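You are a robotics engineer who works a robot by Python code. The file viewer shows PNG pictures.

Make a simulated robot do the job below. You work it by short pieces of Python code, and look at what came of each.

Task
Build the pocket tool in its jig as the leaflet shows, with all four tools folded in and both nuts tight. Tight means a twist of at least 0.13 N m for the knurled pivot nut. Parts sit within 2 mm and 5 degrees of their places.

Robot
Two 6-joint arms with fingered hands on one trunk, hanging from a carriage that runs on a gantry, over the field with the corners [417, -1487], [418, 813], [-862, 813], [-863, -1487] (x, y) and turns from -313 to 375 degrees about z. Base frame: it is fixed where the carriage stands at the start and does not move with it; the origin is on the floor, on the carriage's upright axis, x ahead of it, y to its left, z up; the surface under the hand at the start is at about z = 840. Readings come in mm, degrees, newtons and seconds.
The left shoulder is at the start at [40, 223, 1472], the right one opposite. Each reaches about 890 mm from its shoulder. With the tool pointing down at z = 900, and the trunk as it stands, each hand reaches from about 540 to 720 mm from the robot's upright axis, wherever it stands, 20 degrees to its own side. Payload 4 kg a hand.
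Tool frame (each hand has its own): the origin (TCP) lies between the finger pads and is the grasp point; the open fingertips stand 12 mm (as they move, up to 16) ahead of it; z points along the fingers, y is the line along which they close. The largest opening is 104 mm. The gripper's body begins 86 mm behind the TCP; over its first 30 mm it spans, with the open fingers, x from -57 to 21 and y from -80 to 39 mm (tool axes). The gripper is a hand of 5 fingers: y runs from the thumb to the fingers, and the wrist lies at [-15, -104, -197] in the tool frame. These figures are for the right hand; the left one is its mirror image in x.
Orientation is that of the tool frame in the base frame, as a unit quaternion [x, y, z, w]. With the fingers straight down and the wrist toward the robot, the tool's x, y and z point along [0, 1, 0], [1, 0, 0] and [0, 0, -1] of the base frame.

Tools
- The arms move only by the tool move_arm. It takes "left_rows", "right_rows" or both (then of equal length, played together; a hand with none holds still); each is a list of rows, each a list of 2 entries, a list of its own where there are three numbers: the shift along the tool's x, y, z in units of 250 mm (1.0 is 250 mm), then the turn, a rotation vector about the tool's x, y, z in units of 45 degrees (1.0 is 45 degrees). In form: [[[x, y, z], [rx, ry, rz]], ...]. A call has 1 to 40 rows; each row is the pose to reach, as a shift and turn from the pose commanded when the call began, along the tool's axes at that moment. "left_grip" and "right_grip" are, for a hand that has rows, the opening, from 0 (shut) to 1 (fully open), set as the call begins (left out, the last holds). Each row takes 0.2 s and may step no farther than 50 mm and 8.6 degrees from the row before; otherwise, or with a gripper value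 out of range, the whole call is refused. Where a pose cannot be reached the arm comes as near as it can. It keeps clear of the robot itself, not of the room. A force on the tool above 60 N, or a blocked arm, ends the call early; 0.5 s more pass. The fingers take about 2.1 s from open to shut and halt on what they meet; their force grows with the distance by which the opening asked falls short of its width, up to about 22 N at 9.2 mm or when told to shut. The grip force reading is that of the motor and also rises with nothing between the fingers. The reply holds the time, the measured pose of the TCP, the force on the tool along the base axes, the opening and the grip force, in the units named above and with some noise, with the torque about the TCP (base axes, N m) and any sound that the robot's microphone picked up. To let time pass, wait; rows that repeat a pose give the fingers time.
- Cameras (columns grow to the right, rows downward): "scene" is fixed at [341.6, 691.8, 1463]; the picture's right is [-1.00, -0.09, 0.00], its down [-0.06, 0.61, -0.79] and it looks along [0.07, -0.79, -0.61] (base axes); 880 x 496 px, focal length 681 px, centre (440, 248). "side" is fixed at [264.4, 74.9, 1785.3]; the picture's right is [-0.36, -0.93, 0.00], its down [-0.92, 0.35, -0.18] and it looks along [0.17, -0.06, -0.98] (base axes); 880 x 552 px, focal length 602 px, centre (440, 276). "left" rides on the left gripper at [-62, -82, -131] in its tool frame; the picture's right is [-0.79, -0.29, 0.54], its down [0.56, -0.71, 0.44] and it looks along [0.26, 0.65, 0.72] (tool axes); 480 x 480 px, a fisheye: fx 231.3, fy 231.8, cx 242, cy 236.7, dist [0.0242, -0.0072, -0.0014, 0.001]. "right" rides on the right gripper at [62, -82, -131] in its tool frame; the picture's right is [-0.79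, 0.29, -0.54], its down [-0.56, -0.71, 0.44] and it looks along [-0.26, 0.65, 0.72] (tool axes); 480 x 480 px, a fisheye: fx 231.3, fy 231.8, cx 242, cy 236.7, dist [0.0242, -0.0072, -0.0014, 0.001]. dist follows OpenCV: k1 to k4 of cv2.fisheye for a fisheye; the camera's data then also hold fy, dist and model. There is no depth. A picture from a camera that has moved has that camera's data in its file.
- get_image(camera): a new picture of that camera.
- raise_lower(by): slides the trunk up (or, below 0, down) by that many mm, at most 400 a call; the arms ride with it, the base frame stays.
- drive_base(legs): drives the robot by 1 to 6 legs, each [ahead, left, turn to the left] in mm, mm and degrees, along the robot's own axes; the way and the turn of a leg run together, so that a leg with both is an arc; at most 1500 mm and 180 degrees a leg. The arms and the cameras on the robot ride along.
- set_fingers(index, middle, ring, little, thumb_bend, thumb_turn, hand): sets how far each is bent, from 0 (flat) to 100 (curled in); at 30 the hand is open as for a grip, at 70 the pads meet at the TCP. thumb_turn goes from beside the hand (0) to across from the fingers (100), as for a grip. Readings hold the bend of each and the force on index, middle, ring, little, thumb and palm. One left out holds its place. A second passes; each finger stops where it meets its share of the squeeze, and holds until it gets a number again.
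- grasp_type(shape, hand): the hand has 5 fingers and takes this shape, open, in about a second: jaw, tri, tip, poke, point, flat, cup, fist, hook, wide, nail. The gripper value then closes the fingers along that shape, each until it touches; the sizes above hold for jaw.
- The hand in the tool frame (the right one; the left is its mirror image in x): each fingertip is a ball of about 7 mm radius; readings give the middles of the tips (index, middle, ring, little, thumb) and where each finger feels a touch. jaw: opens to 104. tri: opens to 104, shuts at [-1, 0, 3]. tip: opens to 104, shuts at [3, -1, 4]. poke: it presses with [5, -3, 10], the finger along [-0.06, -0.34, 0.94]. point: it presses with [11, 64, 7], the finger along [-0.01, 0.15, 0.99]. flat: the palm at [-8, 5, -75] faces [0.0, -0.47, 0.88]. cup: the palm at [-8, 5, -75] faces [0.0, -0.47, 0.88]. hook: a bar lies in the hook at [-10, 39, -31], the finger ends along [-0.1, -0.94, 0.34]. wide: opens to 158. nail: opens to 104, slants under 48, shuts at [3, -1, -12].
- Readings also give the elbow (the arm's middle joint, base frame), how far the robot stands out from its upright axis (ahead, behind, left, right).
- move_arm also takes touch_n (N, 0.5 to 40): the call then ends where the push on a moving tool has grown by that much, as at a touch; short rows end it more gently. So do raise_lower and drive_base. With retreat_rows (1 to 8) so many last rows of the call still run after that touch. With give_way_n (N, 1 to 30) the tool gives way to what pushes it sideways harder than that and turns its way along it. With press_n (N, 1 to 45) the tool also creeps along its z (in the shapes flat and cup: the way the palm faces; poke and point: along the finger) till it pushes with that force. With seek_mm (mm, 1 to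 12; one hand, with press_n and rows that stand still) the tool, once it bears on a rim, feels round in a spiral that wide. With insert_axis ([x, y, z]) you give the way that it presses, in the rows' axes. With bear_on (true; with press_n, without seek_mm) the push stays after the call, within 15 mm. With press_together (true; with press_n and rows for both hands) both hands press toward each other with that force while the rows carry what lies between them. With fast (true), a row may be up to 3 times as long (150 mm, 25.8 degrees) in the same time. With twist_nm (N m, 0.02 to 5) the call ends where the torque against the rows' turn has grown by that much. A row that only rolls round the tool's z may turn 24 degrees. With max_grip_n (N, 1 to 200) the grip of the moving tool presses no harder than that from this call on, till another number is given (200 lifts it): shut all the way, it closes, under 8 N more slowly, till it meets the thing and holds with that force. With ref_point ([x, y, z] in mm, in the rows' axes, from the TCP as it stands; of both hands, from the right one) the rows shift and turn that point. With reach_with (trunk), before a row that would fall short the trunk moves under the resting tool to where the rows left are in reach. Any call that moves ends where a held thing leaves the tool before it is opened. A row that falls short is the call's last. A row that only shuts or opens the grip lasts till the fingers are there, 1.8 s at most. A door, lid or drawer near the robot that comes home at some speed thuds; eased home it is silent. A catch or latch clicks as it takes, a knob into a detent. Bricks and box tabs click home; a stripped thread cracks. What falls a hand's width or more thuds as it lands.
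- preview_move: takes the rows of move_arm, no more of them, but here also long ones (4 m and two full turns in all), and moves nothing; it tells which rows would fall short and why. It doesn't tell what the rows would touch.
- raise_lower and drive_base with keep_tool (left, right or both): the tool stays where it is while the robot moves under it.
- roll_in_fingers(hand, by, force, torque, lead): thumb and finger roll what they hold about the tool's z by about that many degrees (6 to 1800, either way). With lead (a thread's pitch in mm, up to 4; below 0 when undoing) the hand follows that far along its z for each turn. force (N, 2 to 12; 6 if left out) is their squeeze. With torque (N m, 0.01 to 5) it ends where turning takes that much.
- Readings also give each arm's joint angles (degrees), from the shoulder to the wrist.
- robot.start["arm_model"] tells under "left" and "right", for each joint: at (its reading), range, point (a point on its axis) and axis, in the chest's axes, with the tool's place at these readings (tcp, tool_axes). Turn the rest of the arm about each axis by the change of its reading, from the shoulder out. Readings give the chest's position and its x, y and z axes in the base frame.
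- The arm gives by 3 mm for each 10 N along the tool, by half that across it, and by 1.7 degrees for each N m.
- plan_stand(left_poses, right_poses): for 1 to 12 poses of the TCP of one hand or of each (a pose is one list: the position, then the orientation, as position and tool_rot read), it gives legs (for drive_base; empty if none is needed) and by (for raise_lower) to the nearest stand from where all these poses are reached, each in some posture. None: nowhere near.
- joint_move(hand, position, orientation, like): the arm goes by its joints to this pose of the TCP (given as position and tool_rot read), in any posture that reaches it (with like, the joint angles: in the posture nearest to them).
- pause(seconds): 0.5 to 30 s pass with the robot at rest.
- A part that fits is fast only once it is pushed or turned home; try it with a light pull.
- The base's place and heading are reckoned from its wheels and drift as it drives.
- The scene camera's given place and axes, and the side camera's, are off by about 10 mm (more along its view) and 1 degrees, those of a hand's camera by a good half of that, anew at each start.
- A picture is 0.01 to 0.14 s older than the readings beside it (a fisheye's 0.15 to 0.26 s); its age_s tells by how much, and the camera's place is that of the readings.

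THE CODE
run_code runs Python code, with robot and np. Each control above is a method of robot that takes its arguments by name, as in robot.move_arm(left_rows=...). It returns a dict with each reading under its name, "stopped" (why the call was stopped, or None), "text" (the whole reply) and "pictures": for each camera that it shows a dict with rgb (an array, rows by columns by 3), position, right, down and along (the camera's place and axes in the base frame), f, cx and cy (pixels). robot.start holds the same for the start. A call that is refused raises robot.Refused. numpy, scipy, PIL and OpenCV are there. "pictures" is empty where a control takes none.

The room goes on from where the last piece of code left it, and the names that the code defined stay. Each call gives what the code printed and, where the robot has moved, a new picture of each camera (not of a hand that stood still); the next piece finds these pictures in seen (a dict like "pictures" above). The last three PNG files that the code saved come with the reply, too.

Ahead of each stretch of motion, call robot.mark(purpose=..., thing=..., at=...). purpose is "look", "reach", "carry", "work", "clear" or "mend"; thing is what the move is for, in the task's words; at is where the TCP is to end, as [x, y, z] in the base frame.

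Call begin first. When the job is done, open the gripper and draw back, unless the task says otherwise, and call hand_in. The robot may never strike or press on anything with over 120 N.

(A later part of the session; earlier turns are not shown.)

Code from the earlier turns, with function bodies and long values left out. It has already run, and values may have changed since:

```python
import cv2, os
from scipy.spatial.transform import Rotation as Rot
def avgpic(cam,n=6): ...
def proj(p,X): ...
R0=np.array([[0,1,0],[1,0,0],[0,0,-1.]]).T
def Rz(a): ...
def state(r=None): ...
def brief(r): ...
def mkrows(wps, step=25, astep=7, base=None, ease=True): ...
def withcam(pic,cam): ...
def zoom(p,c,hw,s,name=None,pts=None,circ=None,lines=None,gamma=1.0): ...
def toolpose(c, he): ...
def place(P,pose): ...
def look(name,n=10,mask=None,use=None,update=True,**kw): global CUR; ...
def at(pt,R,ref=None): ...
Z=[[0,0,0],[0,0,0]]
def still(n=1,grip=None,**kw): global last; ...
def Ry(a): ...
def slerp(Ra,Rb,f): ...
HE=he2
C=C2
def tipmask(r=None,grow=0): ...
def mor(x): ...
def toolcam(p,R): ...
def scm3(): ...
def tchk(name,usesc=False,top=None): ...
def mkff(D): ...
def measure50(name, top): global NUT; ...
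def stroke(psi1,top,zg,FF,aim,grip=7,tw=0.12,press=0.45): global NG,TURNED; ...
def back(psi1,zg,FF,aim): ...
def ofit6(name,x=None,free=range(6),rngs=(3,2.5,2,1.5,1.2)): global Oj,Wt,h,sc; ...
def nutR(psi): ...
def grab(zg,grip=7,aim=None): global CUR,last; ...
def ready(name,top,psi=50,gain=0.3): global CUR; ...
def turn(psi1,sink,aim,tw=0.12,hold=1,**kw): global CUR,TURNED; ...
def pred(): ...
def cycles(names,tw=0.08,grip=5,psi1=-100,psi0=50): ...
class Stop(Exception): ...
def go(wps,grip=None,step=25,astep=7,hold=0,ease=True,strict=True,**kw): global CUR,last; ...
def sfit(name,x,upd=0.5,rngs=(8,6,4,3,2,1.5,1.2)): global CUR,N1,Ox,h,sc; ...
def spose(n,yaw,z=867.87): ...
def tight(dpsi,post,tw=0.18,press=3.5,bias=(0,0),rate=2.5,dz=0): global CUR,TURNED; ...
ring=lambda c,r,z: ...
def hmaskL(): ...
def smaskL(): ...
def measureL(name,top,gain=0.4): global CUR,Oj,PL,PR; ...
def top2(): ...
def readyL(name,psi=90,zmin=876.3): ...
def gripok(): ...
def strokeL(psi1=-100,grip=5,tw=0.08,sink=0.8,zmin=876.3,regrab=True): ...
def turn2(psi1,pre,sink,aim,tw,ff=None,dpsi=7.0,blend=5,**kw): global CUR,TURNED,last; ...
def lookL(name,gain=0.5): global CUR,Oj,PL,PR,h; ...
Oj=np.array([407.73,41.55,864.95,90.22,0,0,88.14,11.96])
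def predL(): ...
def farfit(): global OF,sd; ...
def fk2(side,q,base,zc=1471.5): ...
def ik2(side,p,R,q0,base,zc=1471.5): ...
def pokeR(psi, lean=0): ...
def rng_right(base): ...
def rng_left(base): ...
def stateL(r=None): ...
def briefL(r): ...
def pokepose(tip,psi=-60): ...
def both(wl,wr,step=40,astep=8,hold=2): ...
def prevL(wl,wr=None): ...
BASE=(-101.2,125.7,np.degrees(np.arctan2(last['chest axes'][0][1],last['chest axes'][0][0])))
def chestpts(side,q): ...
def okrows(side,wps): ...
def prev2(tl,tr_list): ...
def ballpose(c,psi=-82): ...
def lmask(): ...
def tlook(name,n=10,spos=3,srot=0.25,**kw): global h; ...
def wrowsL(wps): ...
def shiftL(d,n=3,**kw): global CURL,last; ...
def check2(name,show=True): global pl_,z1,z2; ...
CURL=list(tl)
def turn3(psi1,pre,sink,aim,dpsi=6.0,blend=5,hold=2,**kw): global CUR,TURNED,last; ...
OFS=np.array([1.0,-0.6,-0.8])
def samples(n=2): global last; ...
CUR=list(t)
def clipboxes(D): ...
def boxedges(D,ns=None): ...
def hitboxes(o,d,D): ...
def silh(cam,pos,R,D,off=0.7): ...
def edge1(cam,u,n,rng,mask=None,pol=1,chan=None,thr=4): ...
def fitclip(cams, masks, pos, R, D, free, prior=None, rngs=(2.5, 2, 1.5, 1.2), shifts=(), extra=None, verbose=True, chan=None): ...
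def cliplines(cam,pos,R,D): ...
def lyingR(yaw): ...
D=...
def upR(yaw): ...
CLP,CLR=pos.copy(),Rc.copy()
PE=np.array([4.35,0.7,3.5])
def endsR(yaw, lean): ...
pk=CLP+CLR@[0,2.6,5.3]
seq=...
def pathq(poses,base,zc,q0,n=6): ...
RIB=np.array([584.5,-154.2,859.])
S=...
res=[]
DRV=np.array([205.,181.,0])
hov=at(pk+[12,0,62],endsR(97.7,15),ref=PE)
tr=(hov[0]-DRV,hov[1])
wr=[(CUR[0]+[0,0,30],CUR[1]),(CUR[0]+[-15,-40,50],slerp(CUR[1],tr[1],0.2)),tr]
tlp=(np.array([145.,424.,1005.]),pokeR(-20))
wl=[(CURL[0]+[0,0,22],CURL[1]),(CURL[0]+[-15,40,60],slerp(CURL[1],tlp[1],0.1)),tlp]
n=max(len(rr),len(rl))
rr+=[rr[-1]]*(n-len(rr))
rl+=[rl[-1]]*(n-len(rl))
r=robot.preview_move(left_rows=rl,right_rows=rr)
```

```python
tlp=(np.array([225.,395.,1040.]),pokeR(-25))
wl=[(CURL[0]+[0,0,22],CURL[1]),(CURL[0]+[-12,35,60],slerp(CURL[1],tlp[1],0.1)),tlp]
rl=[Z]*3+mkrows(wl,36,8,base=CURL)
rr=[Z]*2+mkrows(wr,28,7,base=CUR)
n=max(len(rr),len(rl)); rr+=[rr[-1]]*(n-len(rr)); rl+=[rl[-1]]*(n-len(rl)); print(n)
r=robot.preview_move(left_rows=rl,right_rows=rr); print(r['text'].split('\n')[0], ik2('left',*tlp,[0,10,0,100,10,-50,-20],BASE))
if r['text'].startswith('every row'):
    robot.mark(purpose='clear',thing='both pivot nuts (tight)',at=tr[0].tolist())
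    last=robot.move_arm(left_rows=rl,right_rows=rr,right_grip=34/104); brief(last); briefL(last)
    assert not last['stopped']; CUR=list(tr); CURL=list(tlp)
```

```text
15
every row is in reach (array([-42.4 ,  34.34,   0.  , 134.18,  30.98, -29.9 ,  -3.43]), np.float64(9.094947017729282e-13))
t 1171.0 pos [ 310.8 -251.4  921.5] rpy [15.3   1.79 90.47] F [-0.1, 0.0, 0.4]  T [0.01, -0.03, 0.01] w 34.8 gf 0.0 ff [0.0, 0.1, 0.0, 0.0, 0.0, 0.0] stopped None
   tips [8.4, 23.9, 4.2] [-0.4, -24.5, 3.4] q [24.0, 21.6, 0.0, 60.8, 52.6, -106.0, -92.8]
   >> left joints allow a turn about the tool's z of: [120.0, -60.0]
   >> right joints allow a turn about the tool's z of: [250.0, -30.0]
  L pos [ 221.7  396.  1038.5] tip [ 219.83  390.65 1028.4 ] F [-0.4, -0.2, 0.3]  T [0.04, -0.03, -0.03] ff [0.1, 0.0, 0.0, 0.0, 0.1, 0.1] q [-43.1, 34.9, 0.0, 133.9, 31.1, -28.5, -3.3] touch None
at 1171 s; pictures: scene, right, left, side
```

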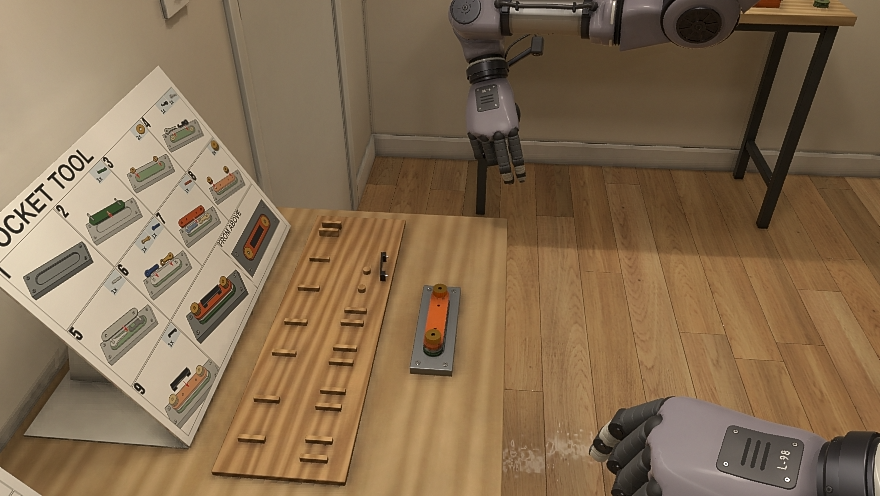

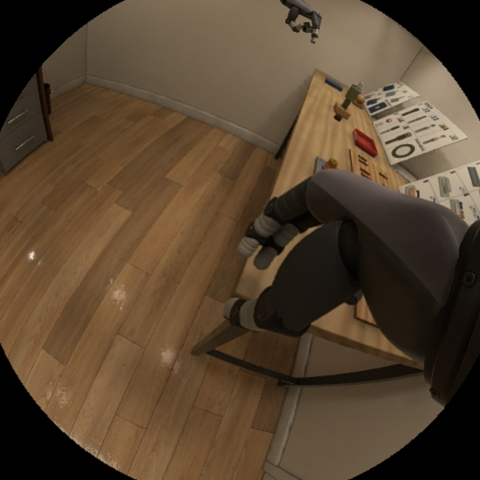

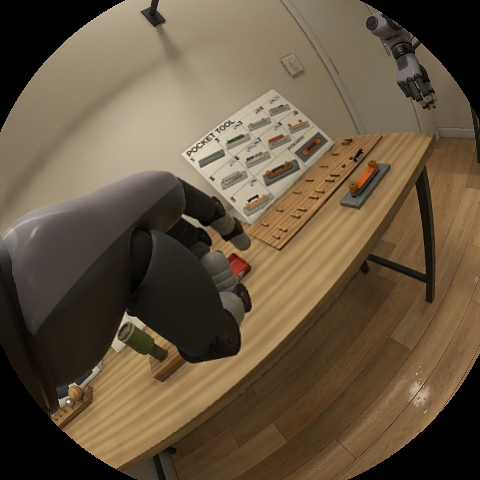

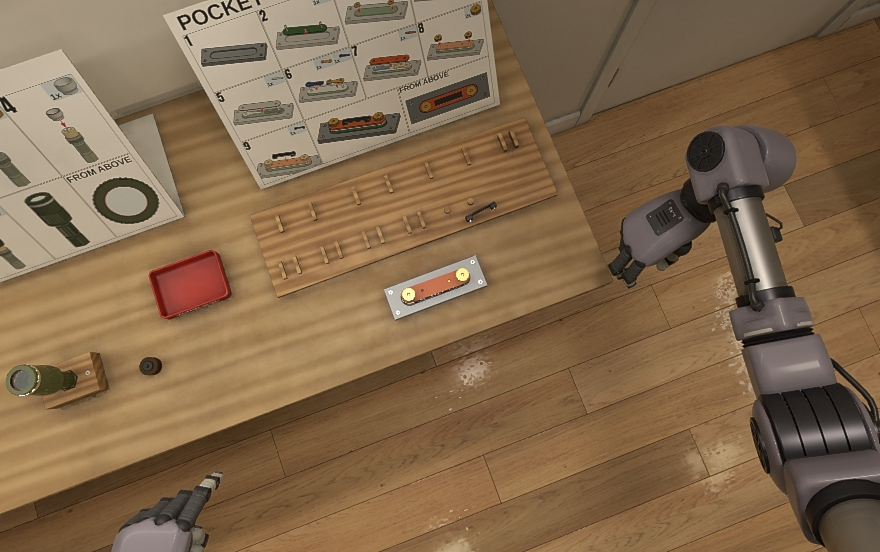

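```python
robot.mark(purpose='reach',thing='black clip (lying on its side)',at=hov[0].tolist())
last=robot.drive_base(legs=[[200,186,0]]); brief(last); print(last['robot x, y, heading'],last['chest position'],last['left_position'])
assert not last['stopped']
last=robot.grasp_type(shape='tip',hand='right'); brief(last); print(last['right_fingertips'])
```

```text
t 1173.0 pos [509.2 -70.5 920.7] rpy [15.18  1.72 90.11] F [1.0, -0.5, 0.3]  T [-0.05, 0.02, 0.01] w 34.8 gf 0.0 ff [0.0, 0.0, 0.1, 0.0, 0.0, 0.0] stopped None
   tips [8.4, 23.9, 4.2] [-0.4, -24.5, 3.4] q [23.9, 21.6, 0.0, 60.8, 52.6, -106.0, -92.8]
[100.0, 310.1, -1.3] [100.3, 309.3, 1470.5] [425.8, 577.0, 1038.6]
t 1173.9 pos [507.9 -69.7 919.8] rpy [15.18  1.72 90.11] F [-0.8, -0.7, 0.3]  T [0.0, -0.03, -0.01] w 104.0 gf 0.1 ff [0.0, 0.0, 0.0, 0.0, 0.1, 0.0] stopped None
   tips [11.2, 58.6, 2.5] [-0.1, -58.8, 2.2] q [23.9, 21.6, 0.0, 60.8, 52.6, -106.0, -92.8]
[[11.2, 58.6, 2.5], [-9.4, -2.8, -45.2], [-25.4, -7.2, -54.7], [-41.1, -9.0, -62.2], [-0.1, -58.8, 2.2]]
at 1174 s; pictures: scene, right, left, side
```

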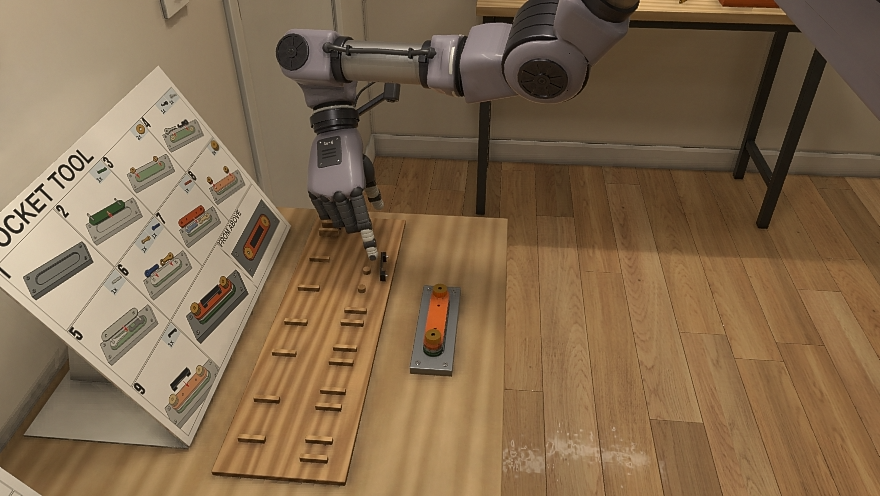

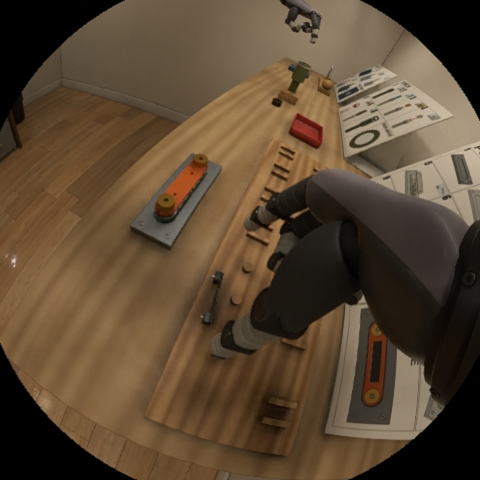

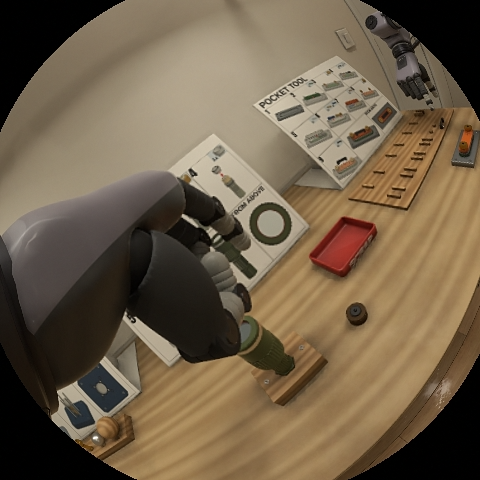

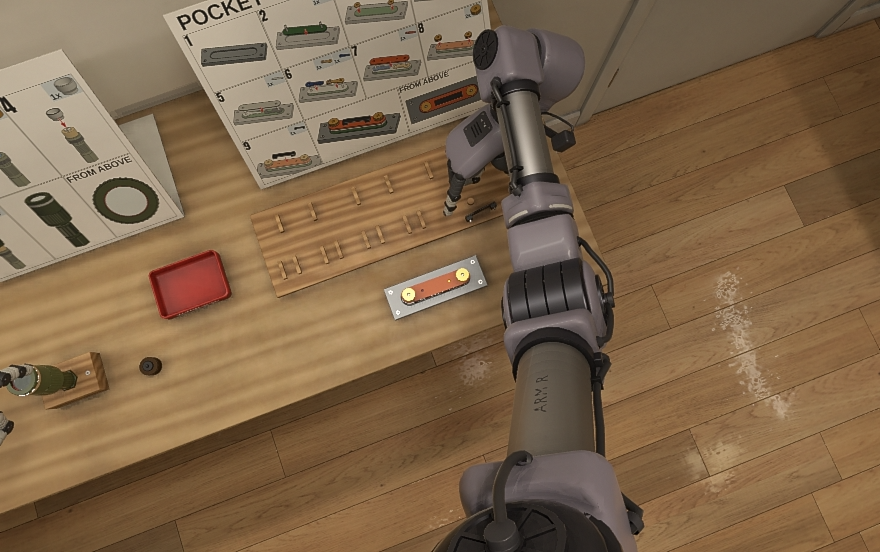

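```python
print(last['left_ft_force'],last['left_finger forces'])
pm,Rm=state(); CUR=[pm+OFS,Rm]
BASE=(last['chest position'][0],last['chest position'][1],np.degrees(np.arctan2(last['chest axes'][0][1],last['chest axes'][0][0])))
h=look('c1',12,tipmask(),spos=8,srot=0.5,search=12)
print('seen-meas',CUR[0]-pm,np.degrees(Rot.from_matrix(CUR[1]@Rm.T).as_rotvec()))
cams=[h,C['b10'],C['p2']]
p1,R1,D1=fitclip(cams,[tipmask(),None,None],CLP,CLR,D,[0,1,2,5,6,7,8,9,10],shifts=(1,2),rngs=(2.5,2,1.5,1.2,1.2),extra=lambda p,R,D:[(p[2]-D[2]/2-847)/0.3])
u=proj(h,p1); zoom(h,(round(u[0]),round(u[1])),(35,40),10,'a.png',gamma=0.6,lines=[cliplines(h,p1,R1,D1)],pts=[p1+R1@[22,0,-3.5],p1+R1@[-22,0,-3.5]])
u=proj(h,[594,-154,859]); L=[np.array([[x,y,859] for x in np.linspace(578.7,608.7,20)]) for y in (-141.1,-147.1,-161.2,-167.2)]
zoom(h,(round(u[0]),round(u[1])),(30,30),12,'b.png',gamma=0.7,lines=L)
u=proj(h,[408,41,865]); O=Oj.copy(); O[:6]=[407.9,41.0,864.95,89.75,0,0]
zoom(h,(round(u[0]),round(u[1])),(50,50),8,'c.png',gamma=0.7,lines=[place(mor(O)[0],O)])
```

```text
[0.3, -0.3, -0.1] [0.1, 0.1, 0.0, 0.0, 0.0, 0.0]
loc d [-0.19  0.27  0.26  0.29 -0.16  0.04] sd [0.68 0.44 0.23] n 525 med 0.22 tool [509.9  -70.12 919.72] [14.94  1.96 90.01]
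   seen - expected [1.   0.18 0.72] [-0.24 -0.24 -0.09]
seen-meas [ 2.   -0.42 -0.08] [-0.24 -0.24 -0.09]
clip [492.53 -68.97 853.13   0.     0.    -0.3   26.8    9.6   10.99   7.82   2.09   0.8    0.33   0.87  -0.55] sd [0.09 0.15 0.24 0.14 0.06 0.13 0.14 0.14 0.14 0.19 0.16 0.21 0.18] [(100, 0.19), (99, 0.15), (104, 0.14)]
at 1174 s; pictures: a.png, b.png, c.png
```

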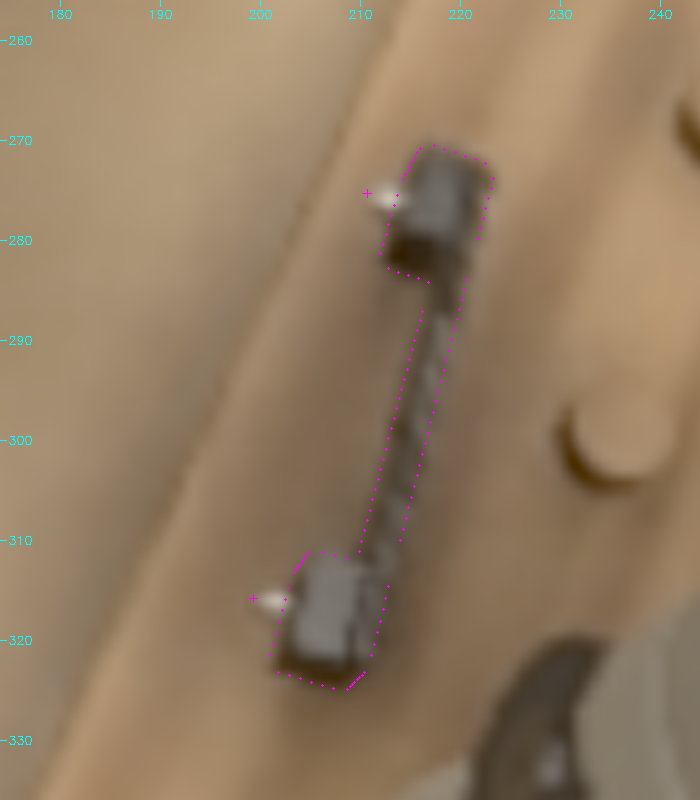

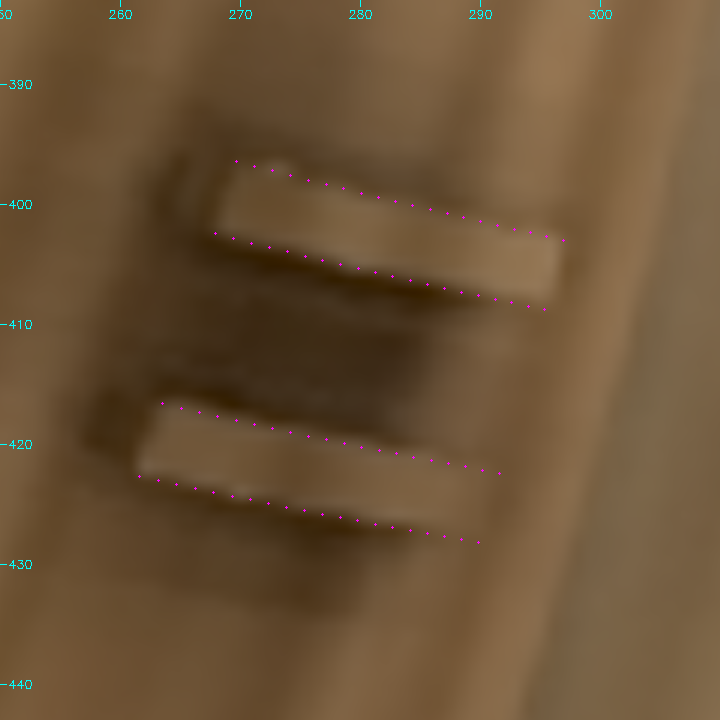

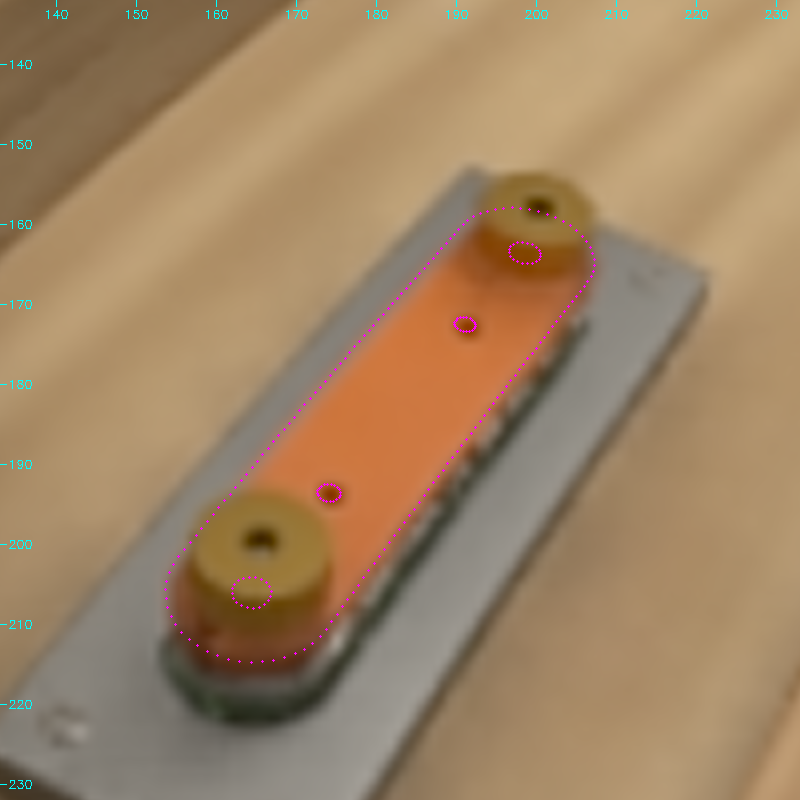

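```python
CLP=np.array([492.6,-69.0,852.7]); CLR=lyingR(97.5); D=np.array([26.9,9.7,11.2,7.7,2.0])
OFS=np.array([1.6,-0.6,-0.3]); PE=np.array([4.3,0.7,3.3])
pk=CLP+CLR@[0,3.0,3.9]; Rt=endsR(97.5,15); print(pk)
robot.mark(purpose='reach',thing='black clip (pinch by its ends)',at=at(pk,Rt,ref=PE)[0].tolist())
go([at(pk+[2.5,0,11],Rt,ref=PE)],grip=67/104,step=16,hold=2)
print(last['right_fingertips'])
h=look('c2',12,tipmask(),spos=3,srot=0.25); pm,Rm=state(); print('seen-meas',CUR[0]-pm)
p1,R1,D1=fitclip([h],[tipmask()],CLP,CLR,D,[0,1,5],rngs=(2.5,2,1.5,1.2))
W=CUR[0]+(np.array(last['right_fingertips'])[[0,4]]+[0,1,0])@CUR[1].T; print('tips in clip frame',(W-p1)@R1, W)
u=proj(h,p1); zoom(h,(round(u[0]),round(u[1])),(50,70),6,'a.png',gamma=0.6,lines=[cliplines(h,p1,R1,D1)],circ=[(W[0],7),(W[1],8)])
```

```text
[496.47 -68.49 855.7 ]
t 1175.6 pos [501.2 -68.3 869.9] rpy [15.3   1.53 90.67] F [-0.6, 0.6, 0.1] [-0.2, 0.0, -0.09] T [0.03, -0.05, 0.03] w 66.3 gf 0.0 ff [0.0, 0.0, 0.0, 0.0, 0.1, 0.0] stopped None
   tips [9.1, 38.8, 4.1] [0.1, -40.6, 3.1] q [28.7, 19.1, 0.0, 43.6, 47.5, -98.0, -102.9]
   >> right joints allow a turn about the tool's z of: [230.0, -10.0]
[[9.1, 38.8, 4.1], [-9.4, -4.0, -46.8], [-25.4, -7.2, -54.7], [-42.9, -10.3, -62.3], [0.1, -40.6, 3.1]]
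loc d [-1.22  0.78  0.4   0.16 -0.12  0.02] sd [0.39 0.32 0.21] n 533 med 0.22 tool [503.12 -68.98 868.91] [15.07  1.76 90.57]
   seen - expected [-0.85  0.1   0.11] [0.1  0.18 0.02]
seen-meas [ 1.92 -0.68 -0.99]
clip [492.72 -68.64 852.7    0.     0.    -0.26  26.9    9.7   11.2    7.7    2.  ] sd [0.05 0.14 0.19] [(80, 0.17)]
tips in clip frame [[ 38.96  13.4    5.11]
 [-40.94  14.46   4.77]] [[ 492.88  -29.35  866.1 ]
 [ 502.61 -108.66  867.16]]
at 1176 s; pictures: scene, right, side, a.png
```

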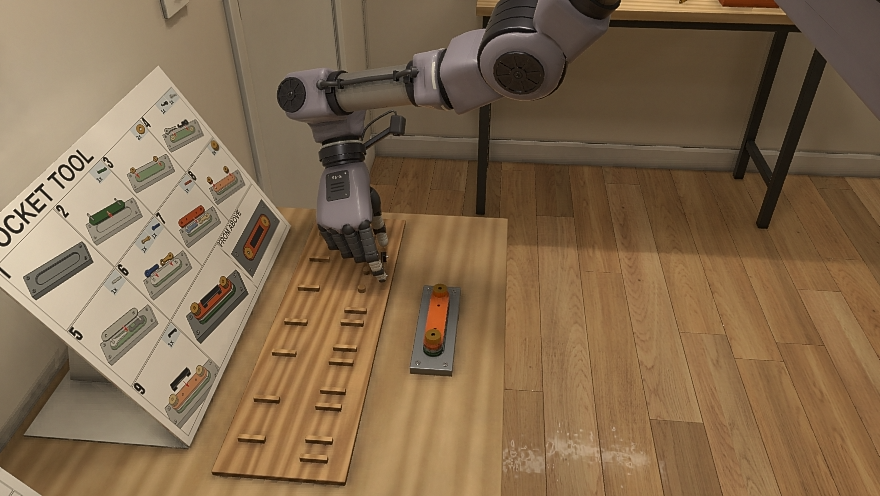

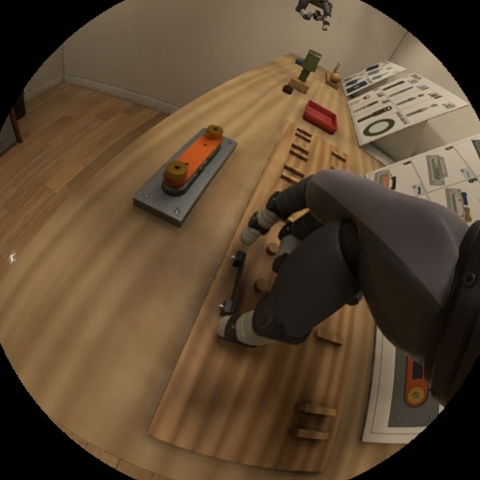

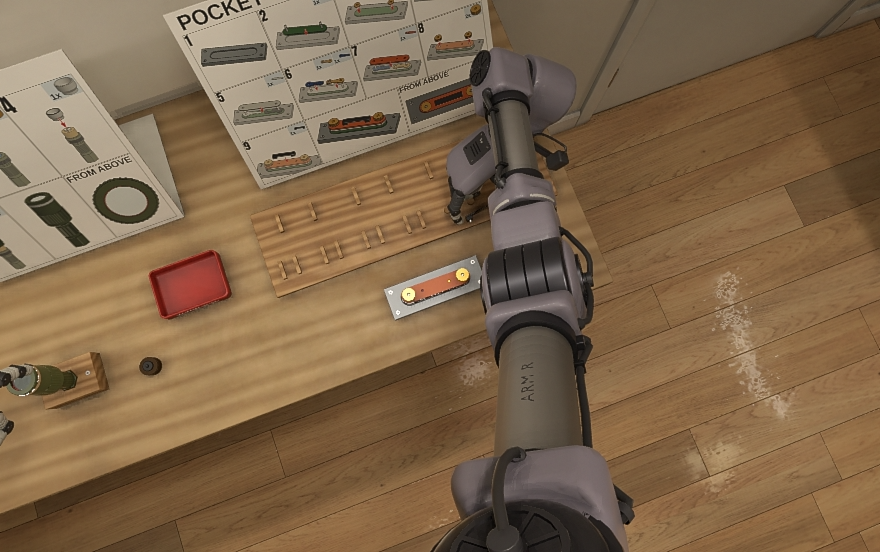

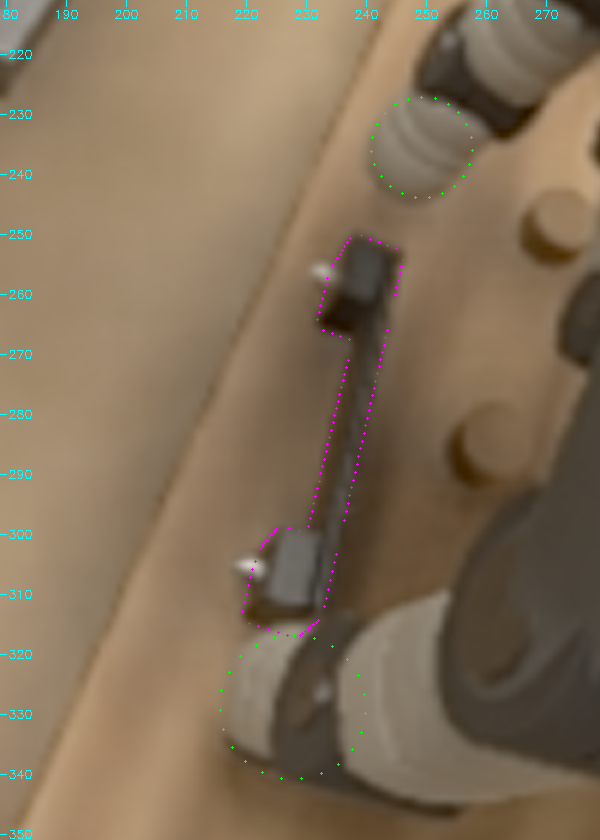

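```python
CUR[0]=CUR[0]-0.3*np.array([-0.85,0.1,0.11])
CLP,CLR=p1,R1; pk=CLP+CLR@[0.3,3.0,3.8]; Rt=endsR(97.3,15); PE=np.array([4.2,0.1,3.5])
go([at(pk,Rt,ref=PE)],grip=63/104,step=4.5,hold=1)
if abs(last['right_ft_force'][2])<2.5:
    still(3,grip=0.0,max_grip_n=7); print(last['right_fingertips'])
```

```text
t 1176.7 pos [499.7 -67.5 859.7] rpy [15.29  1.67 90.46] F [1.5, 0.6, 0.2]  T [-0.02, -0.01, -0.03] w 64.1 gf 0.0 ff [0.0, 0.0, 0.0, 0.1, 0.0, 0.0] stopped None
   tips [9.2, 37.8, 3.8] [-0.1, -40.4, 3.0] q [30.5, 18.5, 0.0, 38.5, 46.4, -95.6, -105.4]
   >> right joints allow a turn about the tool's z of: [220.0, 0.0]
t 1178.5 pos [500.2 -67.7 859.8] rpy [14.96  1.66 90.56] F [-0.8, 0.6, 2.7] [-0.2, 0.32, 1.22] T [0.01, 0.02, -0.02] w 48.7 gf 7.0 ff [9.2, 0.0, 0.0, 0.0, 8.6, 0.0] stopped None
   tips [8.6, 29.4, 3.6] [-0.2, -35.0, 3.3] q [30.0, 18.6, 0.0, 39.5, 46.7, -95.5, -105.2]
   >> right joints allow a turn about the tool's z of: [220.0, 0.0]
   touch [[6.8, 26.6, 5.7], None, None, None, [-1.5, -30.5, 4.5]]
[[8.6, 29.4, 3.6], [-10.4, -3.1, -54.8], [-27.7, -7.3, -63.0], [-42.4, -9.7, -68.5], [-0.2, -35.0, 3.3]]
at 1179 s; pictures: scene, right, side
```

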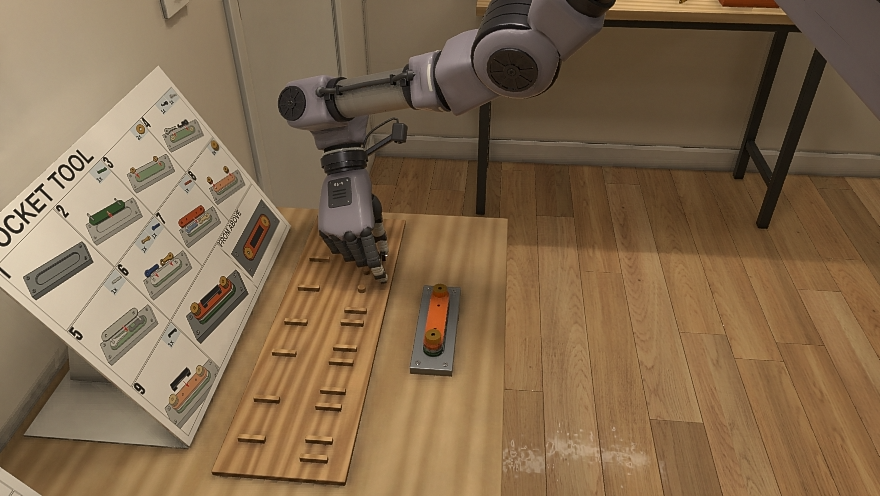

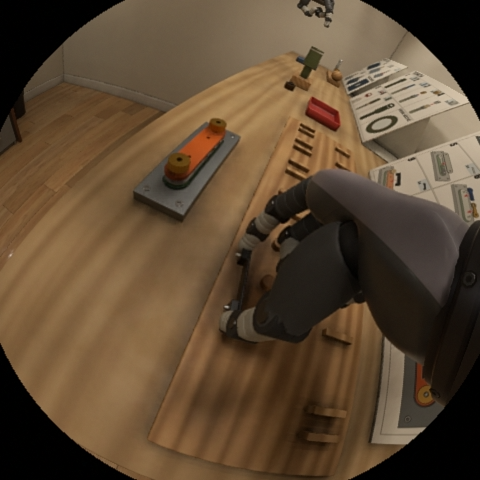

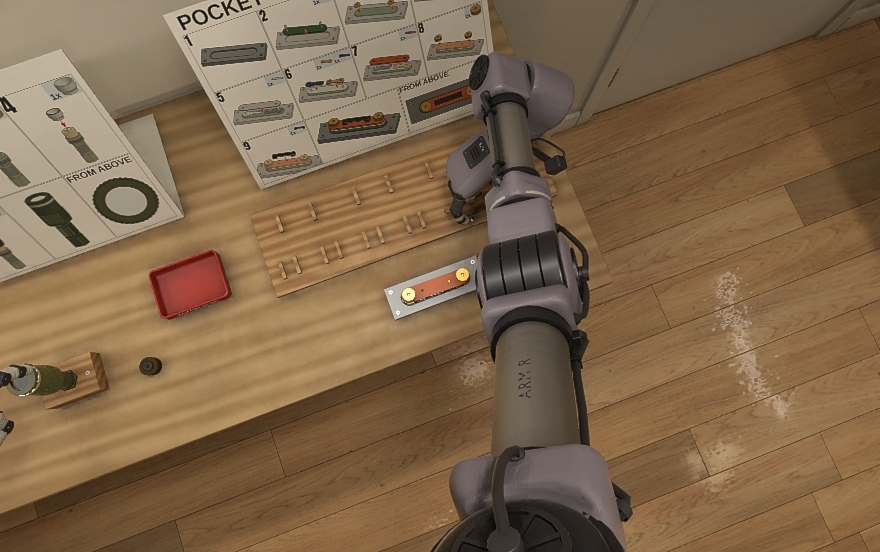

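```python
def tipm2():
    m=np.zeros((480,480),np.uint8); cam=toolcam(CUR[0],CUR[1]); T=np.array(last['right_fingertips'])+[0,1,0]
    U=lambda t:tuple(np.round(proj(cam,CUR[0]+CUR[1]@np.array(t))).astype(int).tolist())
    cv2.line(m,U(T[0]),U(T[0]+[3,12,-20]),1,20); cv2.line(m,U(T[4]),U(T[4]+[0,-8,-18]),1,27); cv2.line(m,U(T[4]+[0,-8,-18]),U(T[4]+[0,-15,-36]),1,34)
    return m>0
h=look('c3',12,tipmask(),spos=3,srot=0.25,update=False); tp,tR=toolpose(h,HE)
p1,R1,D1=fitclip([h],[tipm2()],CLP,CLR,D,[0,1,4,5],rngs=(2.5,2,1.5,1.2),prior={1:2,4:8})
W=tp+(np.array(last['right_fingertips'])[[0,4]]+[0,1,0])@tR.T; print('tips in clip frame',(W-p1)@R1, W)
u=proj(h,p1); zoom(h,(round(u[0]),round(u[1])),(40,60),7,'a.png',gamma=0.5,lines=[cliplines(h,p1,R1,D1)],circ=[(W[0],7),(W[1],8)])
```

```text
loc d [ 0.58 -0.82  0.37  0.24  0.01 -0.05] sd [0.31 0.31 0.17] n 526 med 0.17 tool [501.93 -68.14 859.22] [14.77  2.03 90.61]
   seen - expected [ 0.52 -0.28  1.22] [-0.17 -0.12  0.27]
clip [493.97 -70.19 852.7    0.     1.23   1.72  26.9    9.7   11.2    7.7    2.  ] sd [0.07 0.17 0.71 0.3 ] [(58, 0.19)]
tips in clip frame [[ 32.16   4.13   3.36]
 [-32.83   4.64   2.49]] [[ 492.37  -37.9   856.86]
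 [ 501.64 -102.24  857.19]]
at 1179 s; pictures: a.png
```

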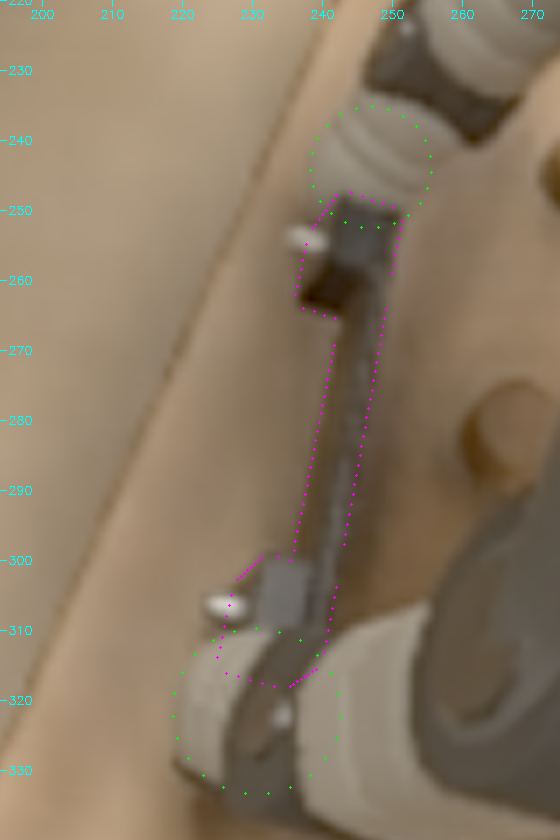

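```python
CUR[0]=CUR[0]+0.5*(tp-CUR[0])
robot.mark(purpose='carry',thing='black clip (to its rest on the two tall ribs, to stand it upright)',at=at(RIB+[0,0,3],endsR(90,-45),ref=PE)[0].tolist())
go([(CUR[0]+[0,0,13],CUR[1])],step=5,hold=2); print(last['right_fingertips'],last['right_touch'])
ih=(tR.T@(p1-tp),tR.T@R1)
h=look('c4',12,tipmask(),spos=3,srot=0.25)
p2,R2,_=fitclip([h],[tipm2()],CUR[0]+CUR[1]@ih[0],CUR[1]@ih[1],D,[0,1,2,3,4,5],rngs=(2.5,2,1.5,1.2),prior={0:1.5,1:1.5,2:1.5,3:2,4:8,5:3})
W=CUR[0]+(np.array(last['right_fingertips'])[[0,4]]+[0,1,0])@CUR[1].T; print('tips in clip frame',(W-p2)@R2)
u=proj(h,p2); zoom(h,(round(u[0]),round(u[1])),(40,60),7,'a.png',gamma=0.5,lines=[cliplines(h,p2,R2,D)],circ=[(W[0],7),(W[1],8)],pts=[p2+R2@[22,0,-3],p2+R2@[-22,0,-3]])
```

```text
t 1179.9 pos [500.6 -67.3 870.2] rpy [14.83  1.66 90.56] F [0.0, 0.4, -0.4] [-0.26, 0.02, 0.24] T [0.02, 0.01, 0.03] w 48.7 gf 7.0 ff [7.1, 0.1, 0.0, 0.0, 7.1, 0.0] stopped None
   tips [8.6, 29.4, 3.6] [-0.2, -35.0, 3.3] q [26.9, 19.3, 0.0, 47.0, 48.4, -98.5, -101.7]
   >> right joints allow a turn about the tool's z of: [230.0, -10.0]
[[8.6, 29.4, 3.6], [-10.9, -2.6, -58.5], [-26.4, -3.6, -64.8], [-43.0, -7.0, -70.0], [-0.2, -35.0, 3.3]] [[7.4, 24.7, 3.8], None, None, None, [1.5, -30.5, 2.7]]
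loc d [-1.29  0.15  1.06  0.2  -0.09 -0.  ] sd [0.37 0.33 0.19] n 536 med 0.21 tool [500.9  -67.86 870.51] [14.69  1.89 90.54]
   seen - expected [-0.77  0.14 -1.1 ] [-0.03 -0.19  0.21]
clip [493.08 -70.05 864.26  -0.23  -0.32   0.42  26.9    9.7   11.2    7.7    2.  ] sd [0.24 0.69 1.25 0.8  0.64 0.27] [(75, 0.16)]
tips in clip frame [[ 32.29   3.99   3.51]
 [-32.71   4.17   2.17]]
at 1180 s; pictures: scene, right, side, a.png
```

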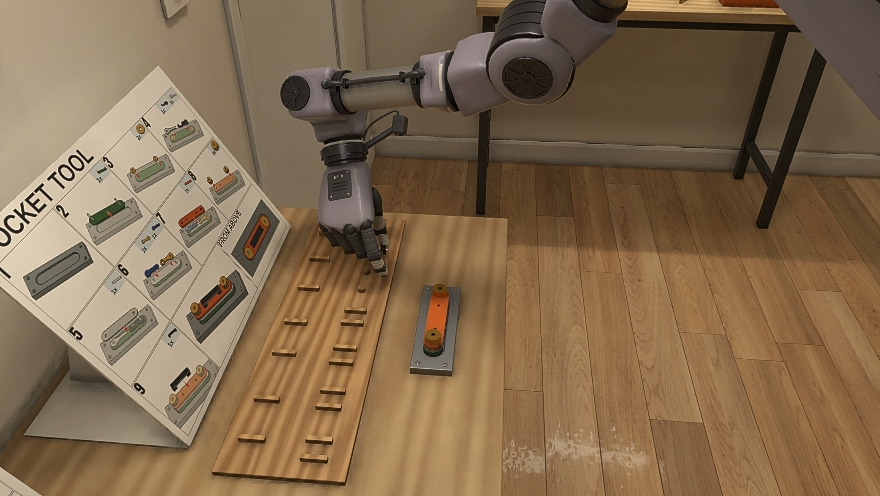

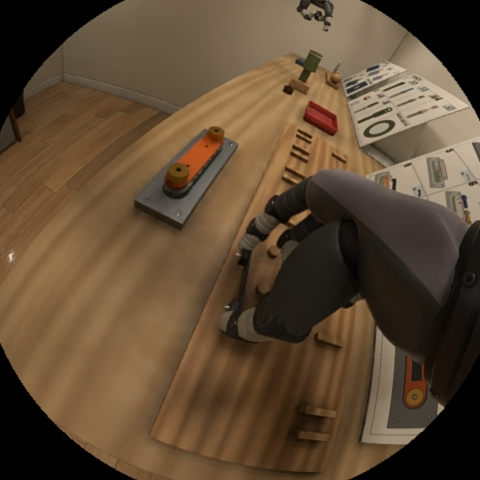

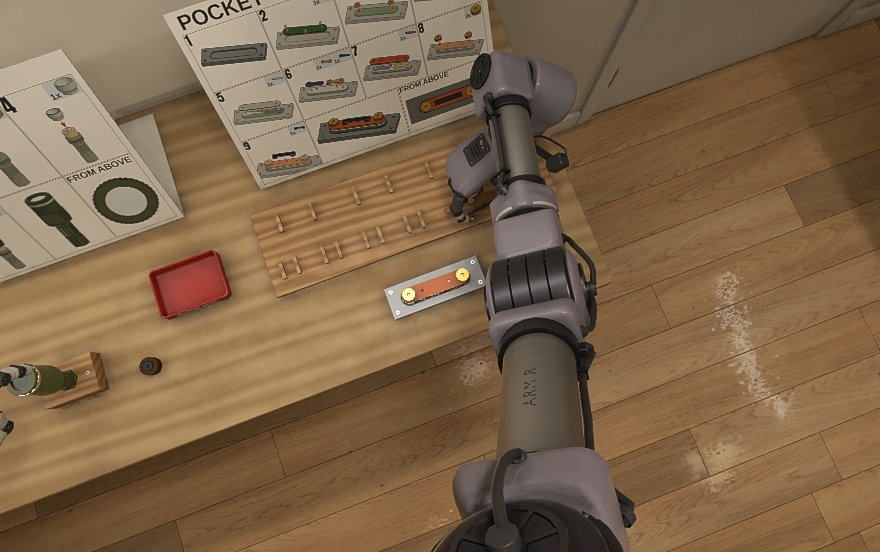

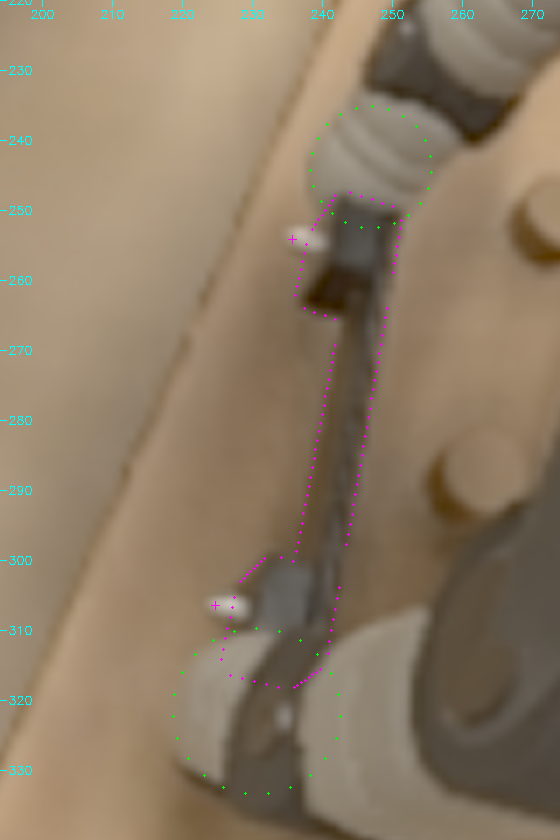

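```python
ih=(CUR[1].T@(p2-CUR[0]),CUR[1].T@R2); CUR[0]=CUR[0]-0.35*np.array([-0.77,0.14,-1.1])
EDGE=np.array([0,-5.6,5.7])
def clip_tool(pt,Rclip,ref,ih_=None):
    a,b=ih_ or ih; R=Rclip@b.T; return (np.array(pt,float)-Rclip@ref-R@a,R)
for rho in (20,25,30):
    t=clip_tool([590.1,-154.2,859],Ry(rho)@upR(90),EDGE); o,w=pathq([tuple(CUR),t],BASE,1471,last['right_joint angles'],n=8); print(rho,np.round(o[-1]),w,t[0])
rho=24; t=clip_tool([590.1,-154.2,872],Ry(rho)@upR(90),EDGE)
mid=((CUR[0]+t[0])/2+[-8,0,20],slerp(CUR[1],t[1],0.5))
wps=[(CUR[0]+[2,-2,12],slerp(CUR[1],t[1],0.08)),mid,(t[0]+[-4,2,8],slerp(CUR[1],t[1],0.93)),t]
rows=mkrows(wps,20,6.5,base=CUR); print(len(rows)); print(robot.preview_move(right_rows=rows)['text'])
```

```text
20 [  15.   34.    0.   38.  114.  -63. -172.] 4.4329944543335955 [ 579.63 -153.31  865.23]
25 [  17.   34.    0.   36.  110.  -64. -168.] 3.979039320256561e-12 [ 580.22 -153.31  866.12]
30 [  16.   34.    0.   42.  104.  -63. -158.] 3.26281224261038e-11 [ 580.87 -153.31  866.95]
12
every row is in reach
right fingertips at the last pose, as now bent (base frame): [[580.0, -123.0, 874.0], [540.0, -157.0, 923.0], [544.0, -161.0, 940.0], [550.0, -167.0, 955.0], [578.0, -187.0, 873.0]]
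at 1180 s; pictures: scene, side
```

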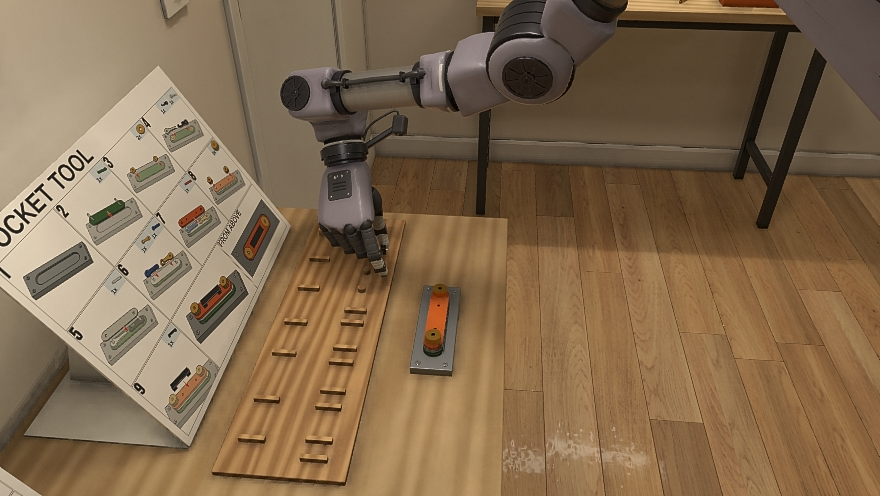

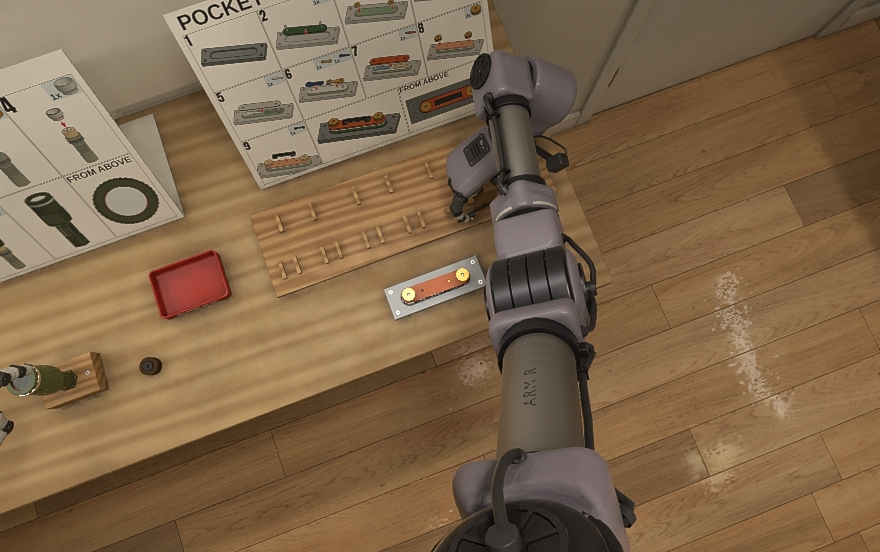

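```python
rho=29; t=clip_tool([590.1,-154.2,870],Ry(rho)@upR(90),EDGE)
mid=((CUR[0]+t[0])/2+[-8,0,18],slerp(CUR[1],t[1],0.5))
wps=[(CUR[0]+[2,-2,10],slerp(CUR[1],t[1],0.08)),mid,(t[0]+[-4,2,8],slerp(CUR[1],t[1],0.93)),t]
go(wps,step=20,astep=6,hold=2); print(last['right_fingertips'],last['right_touch'])
h=look('c5',12,tipmask(),spos=3,srot=0.25); pm,Rm=state(); print('seen-meas',CUR[0]-pm)
p2,R2,_=fitclip([h],[tipm2()],CUR[0]+CUR[1]@ih[0],CUR[1]@ih[1],D,[0,1,2,3,4,5],rngs=(2.5,2,1.5,1.2),prior={0:1,1:1,2:1,3:2,4:8,5:2})
W=CUR[0]+(np.array(last['right_fingertips'])[[0,4]]+[0,1,0])@CUR[1].T; print('tips in clip frame',(W-p2)@R2,'edge',p2+R2@EDGE,R2)
L=[np.array([[x,y,859] for x in np.linspace(578.7,608.7,20)]) for y in (-141.1,-147.1,-161.2,-167.2)]
u=proj(h,p2); zoom(h,(round(u[0]),round(u[1])),(45,60),7,'a.png',gamma=0.5,lines=[cliplines(h,p2,R2,D)]+L,circ=[(W[0],7),(W[1],8)],pts=[p2+R2@[22,0,-3],p2+R2@[-22,0,-3]])
sc=withcam(avgpic('scene',12),C['scene']); u=proj(sc,p2); zoom(sc,(round(u[0]),round(u[1])),(30,30),12,'b.png',gamma=0.7,lines=[cliplines(sc,p2,R2,D)])
```

```text
t 1183.0 pos [ 579.7 -153.5  878.4] rpy [-46.06  -7.08  83.9 ] F [-0.7, -0.5, 0.1] [-0.2, -0.49, 0.05] T [-0.01, -0.02, 0.0] w 48.4 gf 7.4 ff [7.1, 0.0, 0.1, 0.0, 7.3, 0.0] stopped None
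   tips [8.2, 27.8, 4.4] [-0.2, -35.0, 3.3] q [12.5, 34.9, 0.0, 48.5, 105.3, -61.5, -154.9]
   >> right joints allow a turn about the tool's z of: [70.0, -70.0]
[[8.2, 27.8, 4.4], [-10.9, -2.6, -58.5], [-26.4, -3.6, -64.8], [-43.0, -7.0, -70.0], [-0.2, -35.0, 3.3]] [[7.9, 23.8, 4.4], None, None, None, [1.0, -29.8, 3.3]]
loc d [ 0.35  2.75  1.04  0.1  -0.01  0.02] sd [0.28 0.31 0.33] n 491 med 0.28 tool [ 582.37 -154.9   878.95] [-46.22  -6.88  83.75]
   seen - expected [ 1.63 -1.59  1.16] [ 0.12  0.42 -0.34]
seen-meas [ 2.67 -1.4   0.55]
clip [ 583.87 -155.9   868.21    1.34   -0.18    0.7    26.9     9.7    11.2     7.7     2.  ] sd [0.87 0.45 0.22 0.36 0.56 0.78] [(73, 0.16)]
tips in clip frame [[ 30.9    2.69   3.66]
 [-32.44   5.11   3.29]] edge [ 591.54 -155.91  870.44] [[-0.01 -0.87  0.49]
 [ 1.   -0.02 -0.02]
 [ 0.03  0.49  0.87]]
at 1183 s; pictures: scene, right, side, a.png, b.png
```

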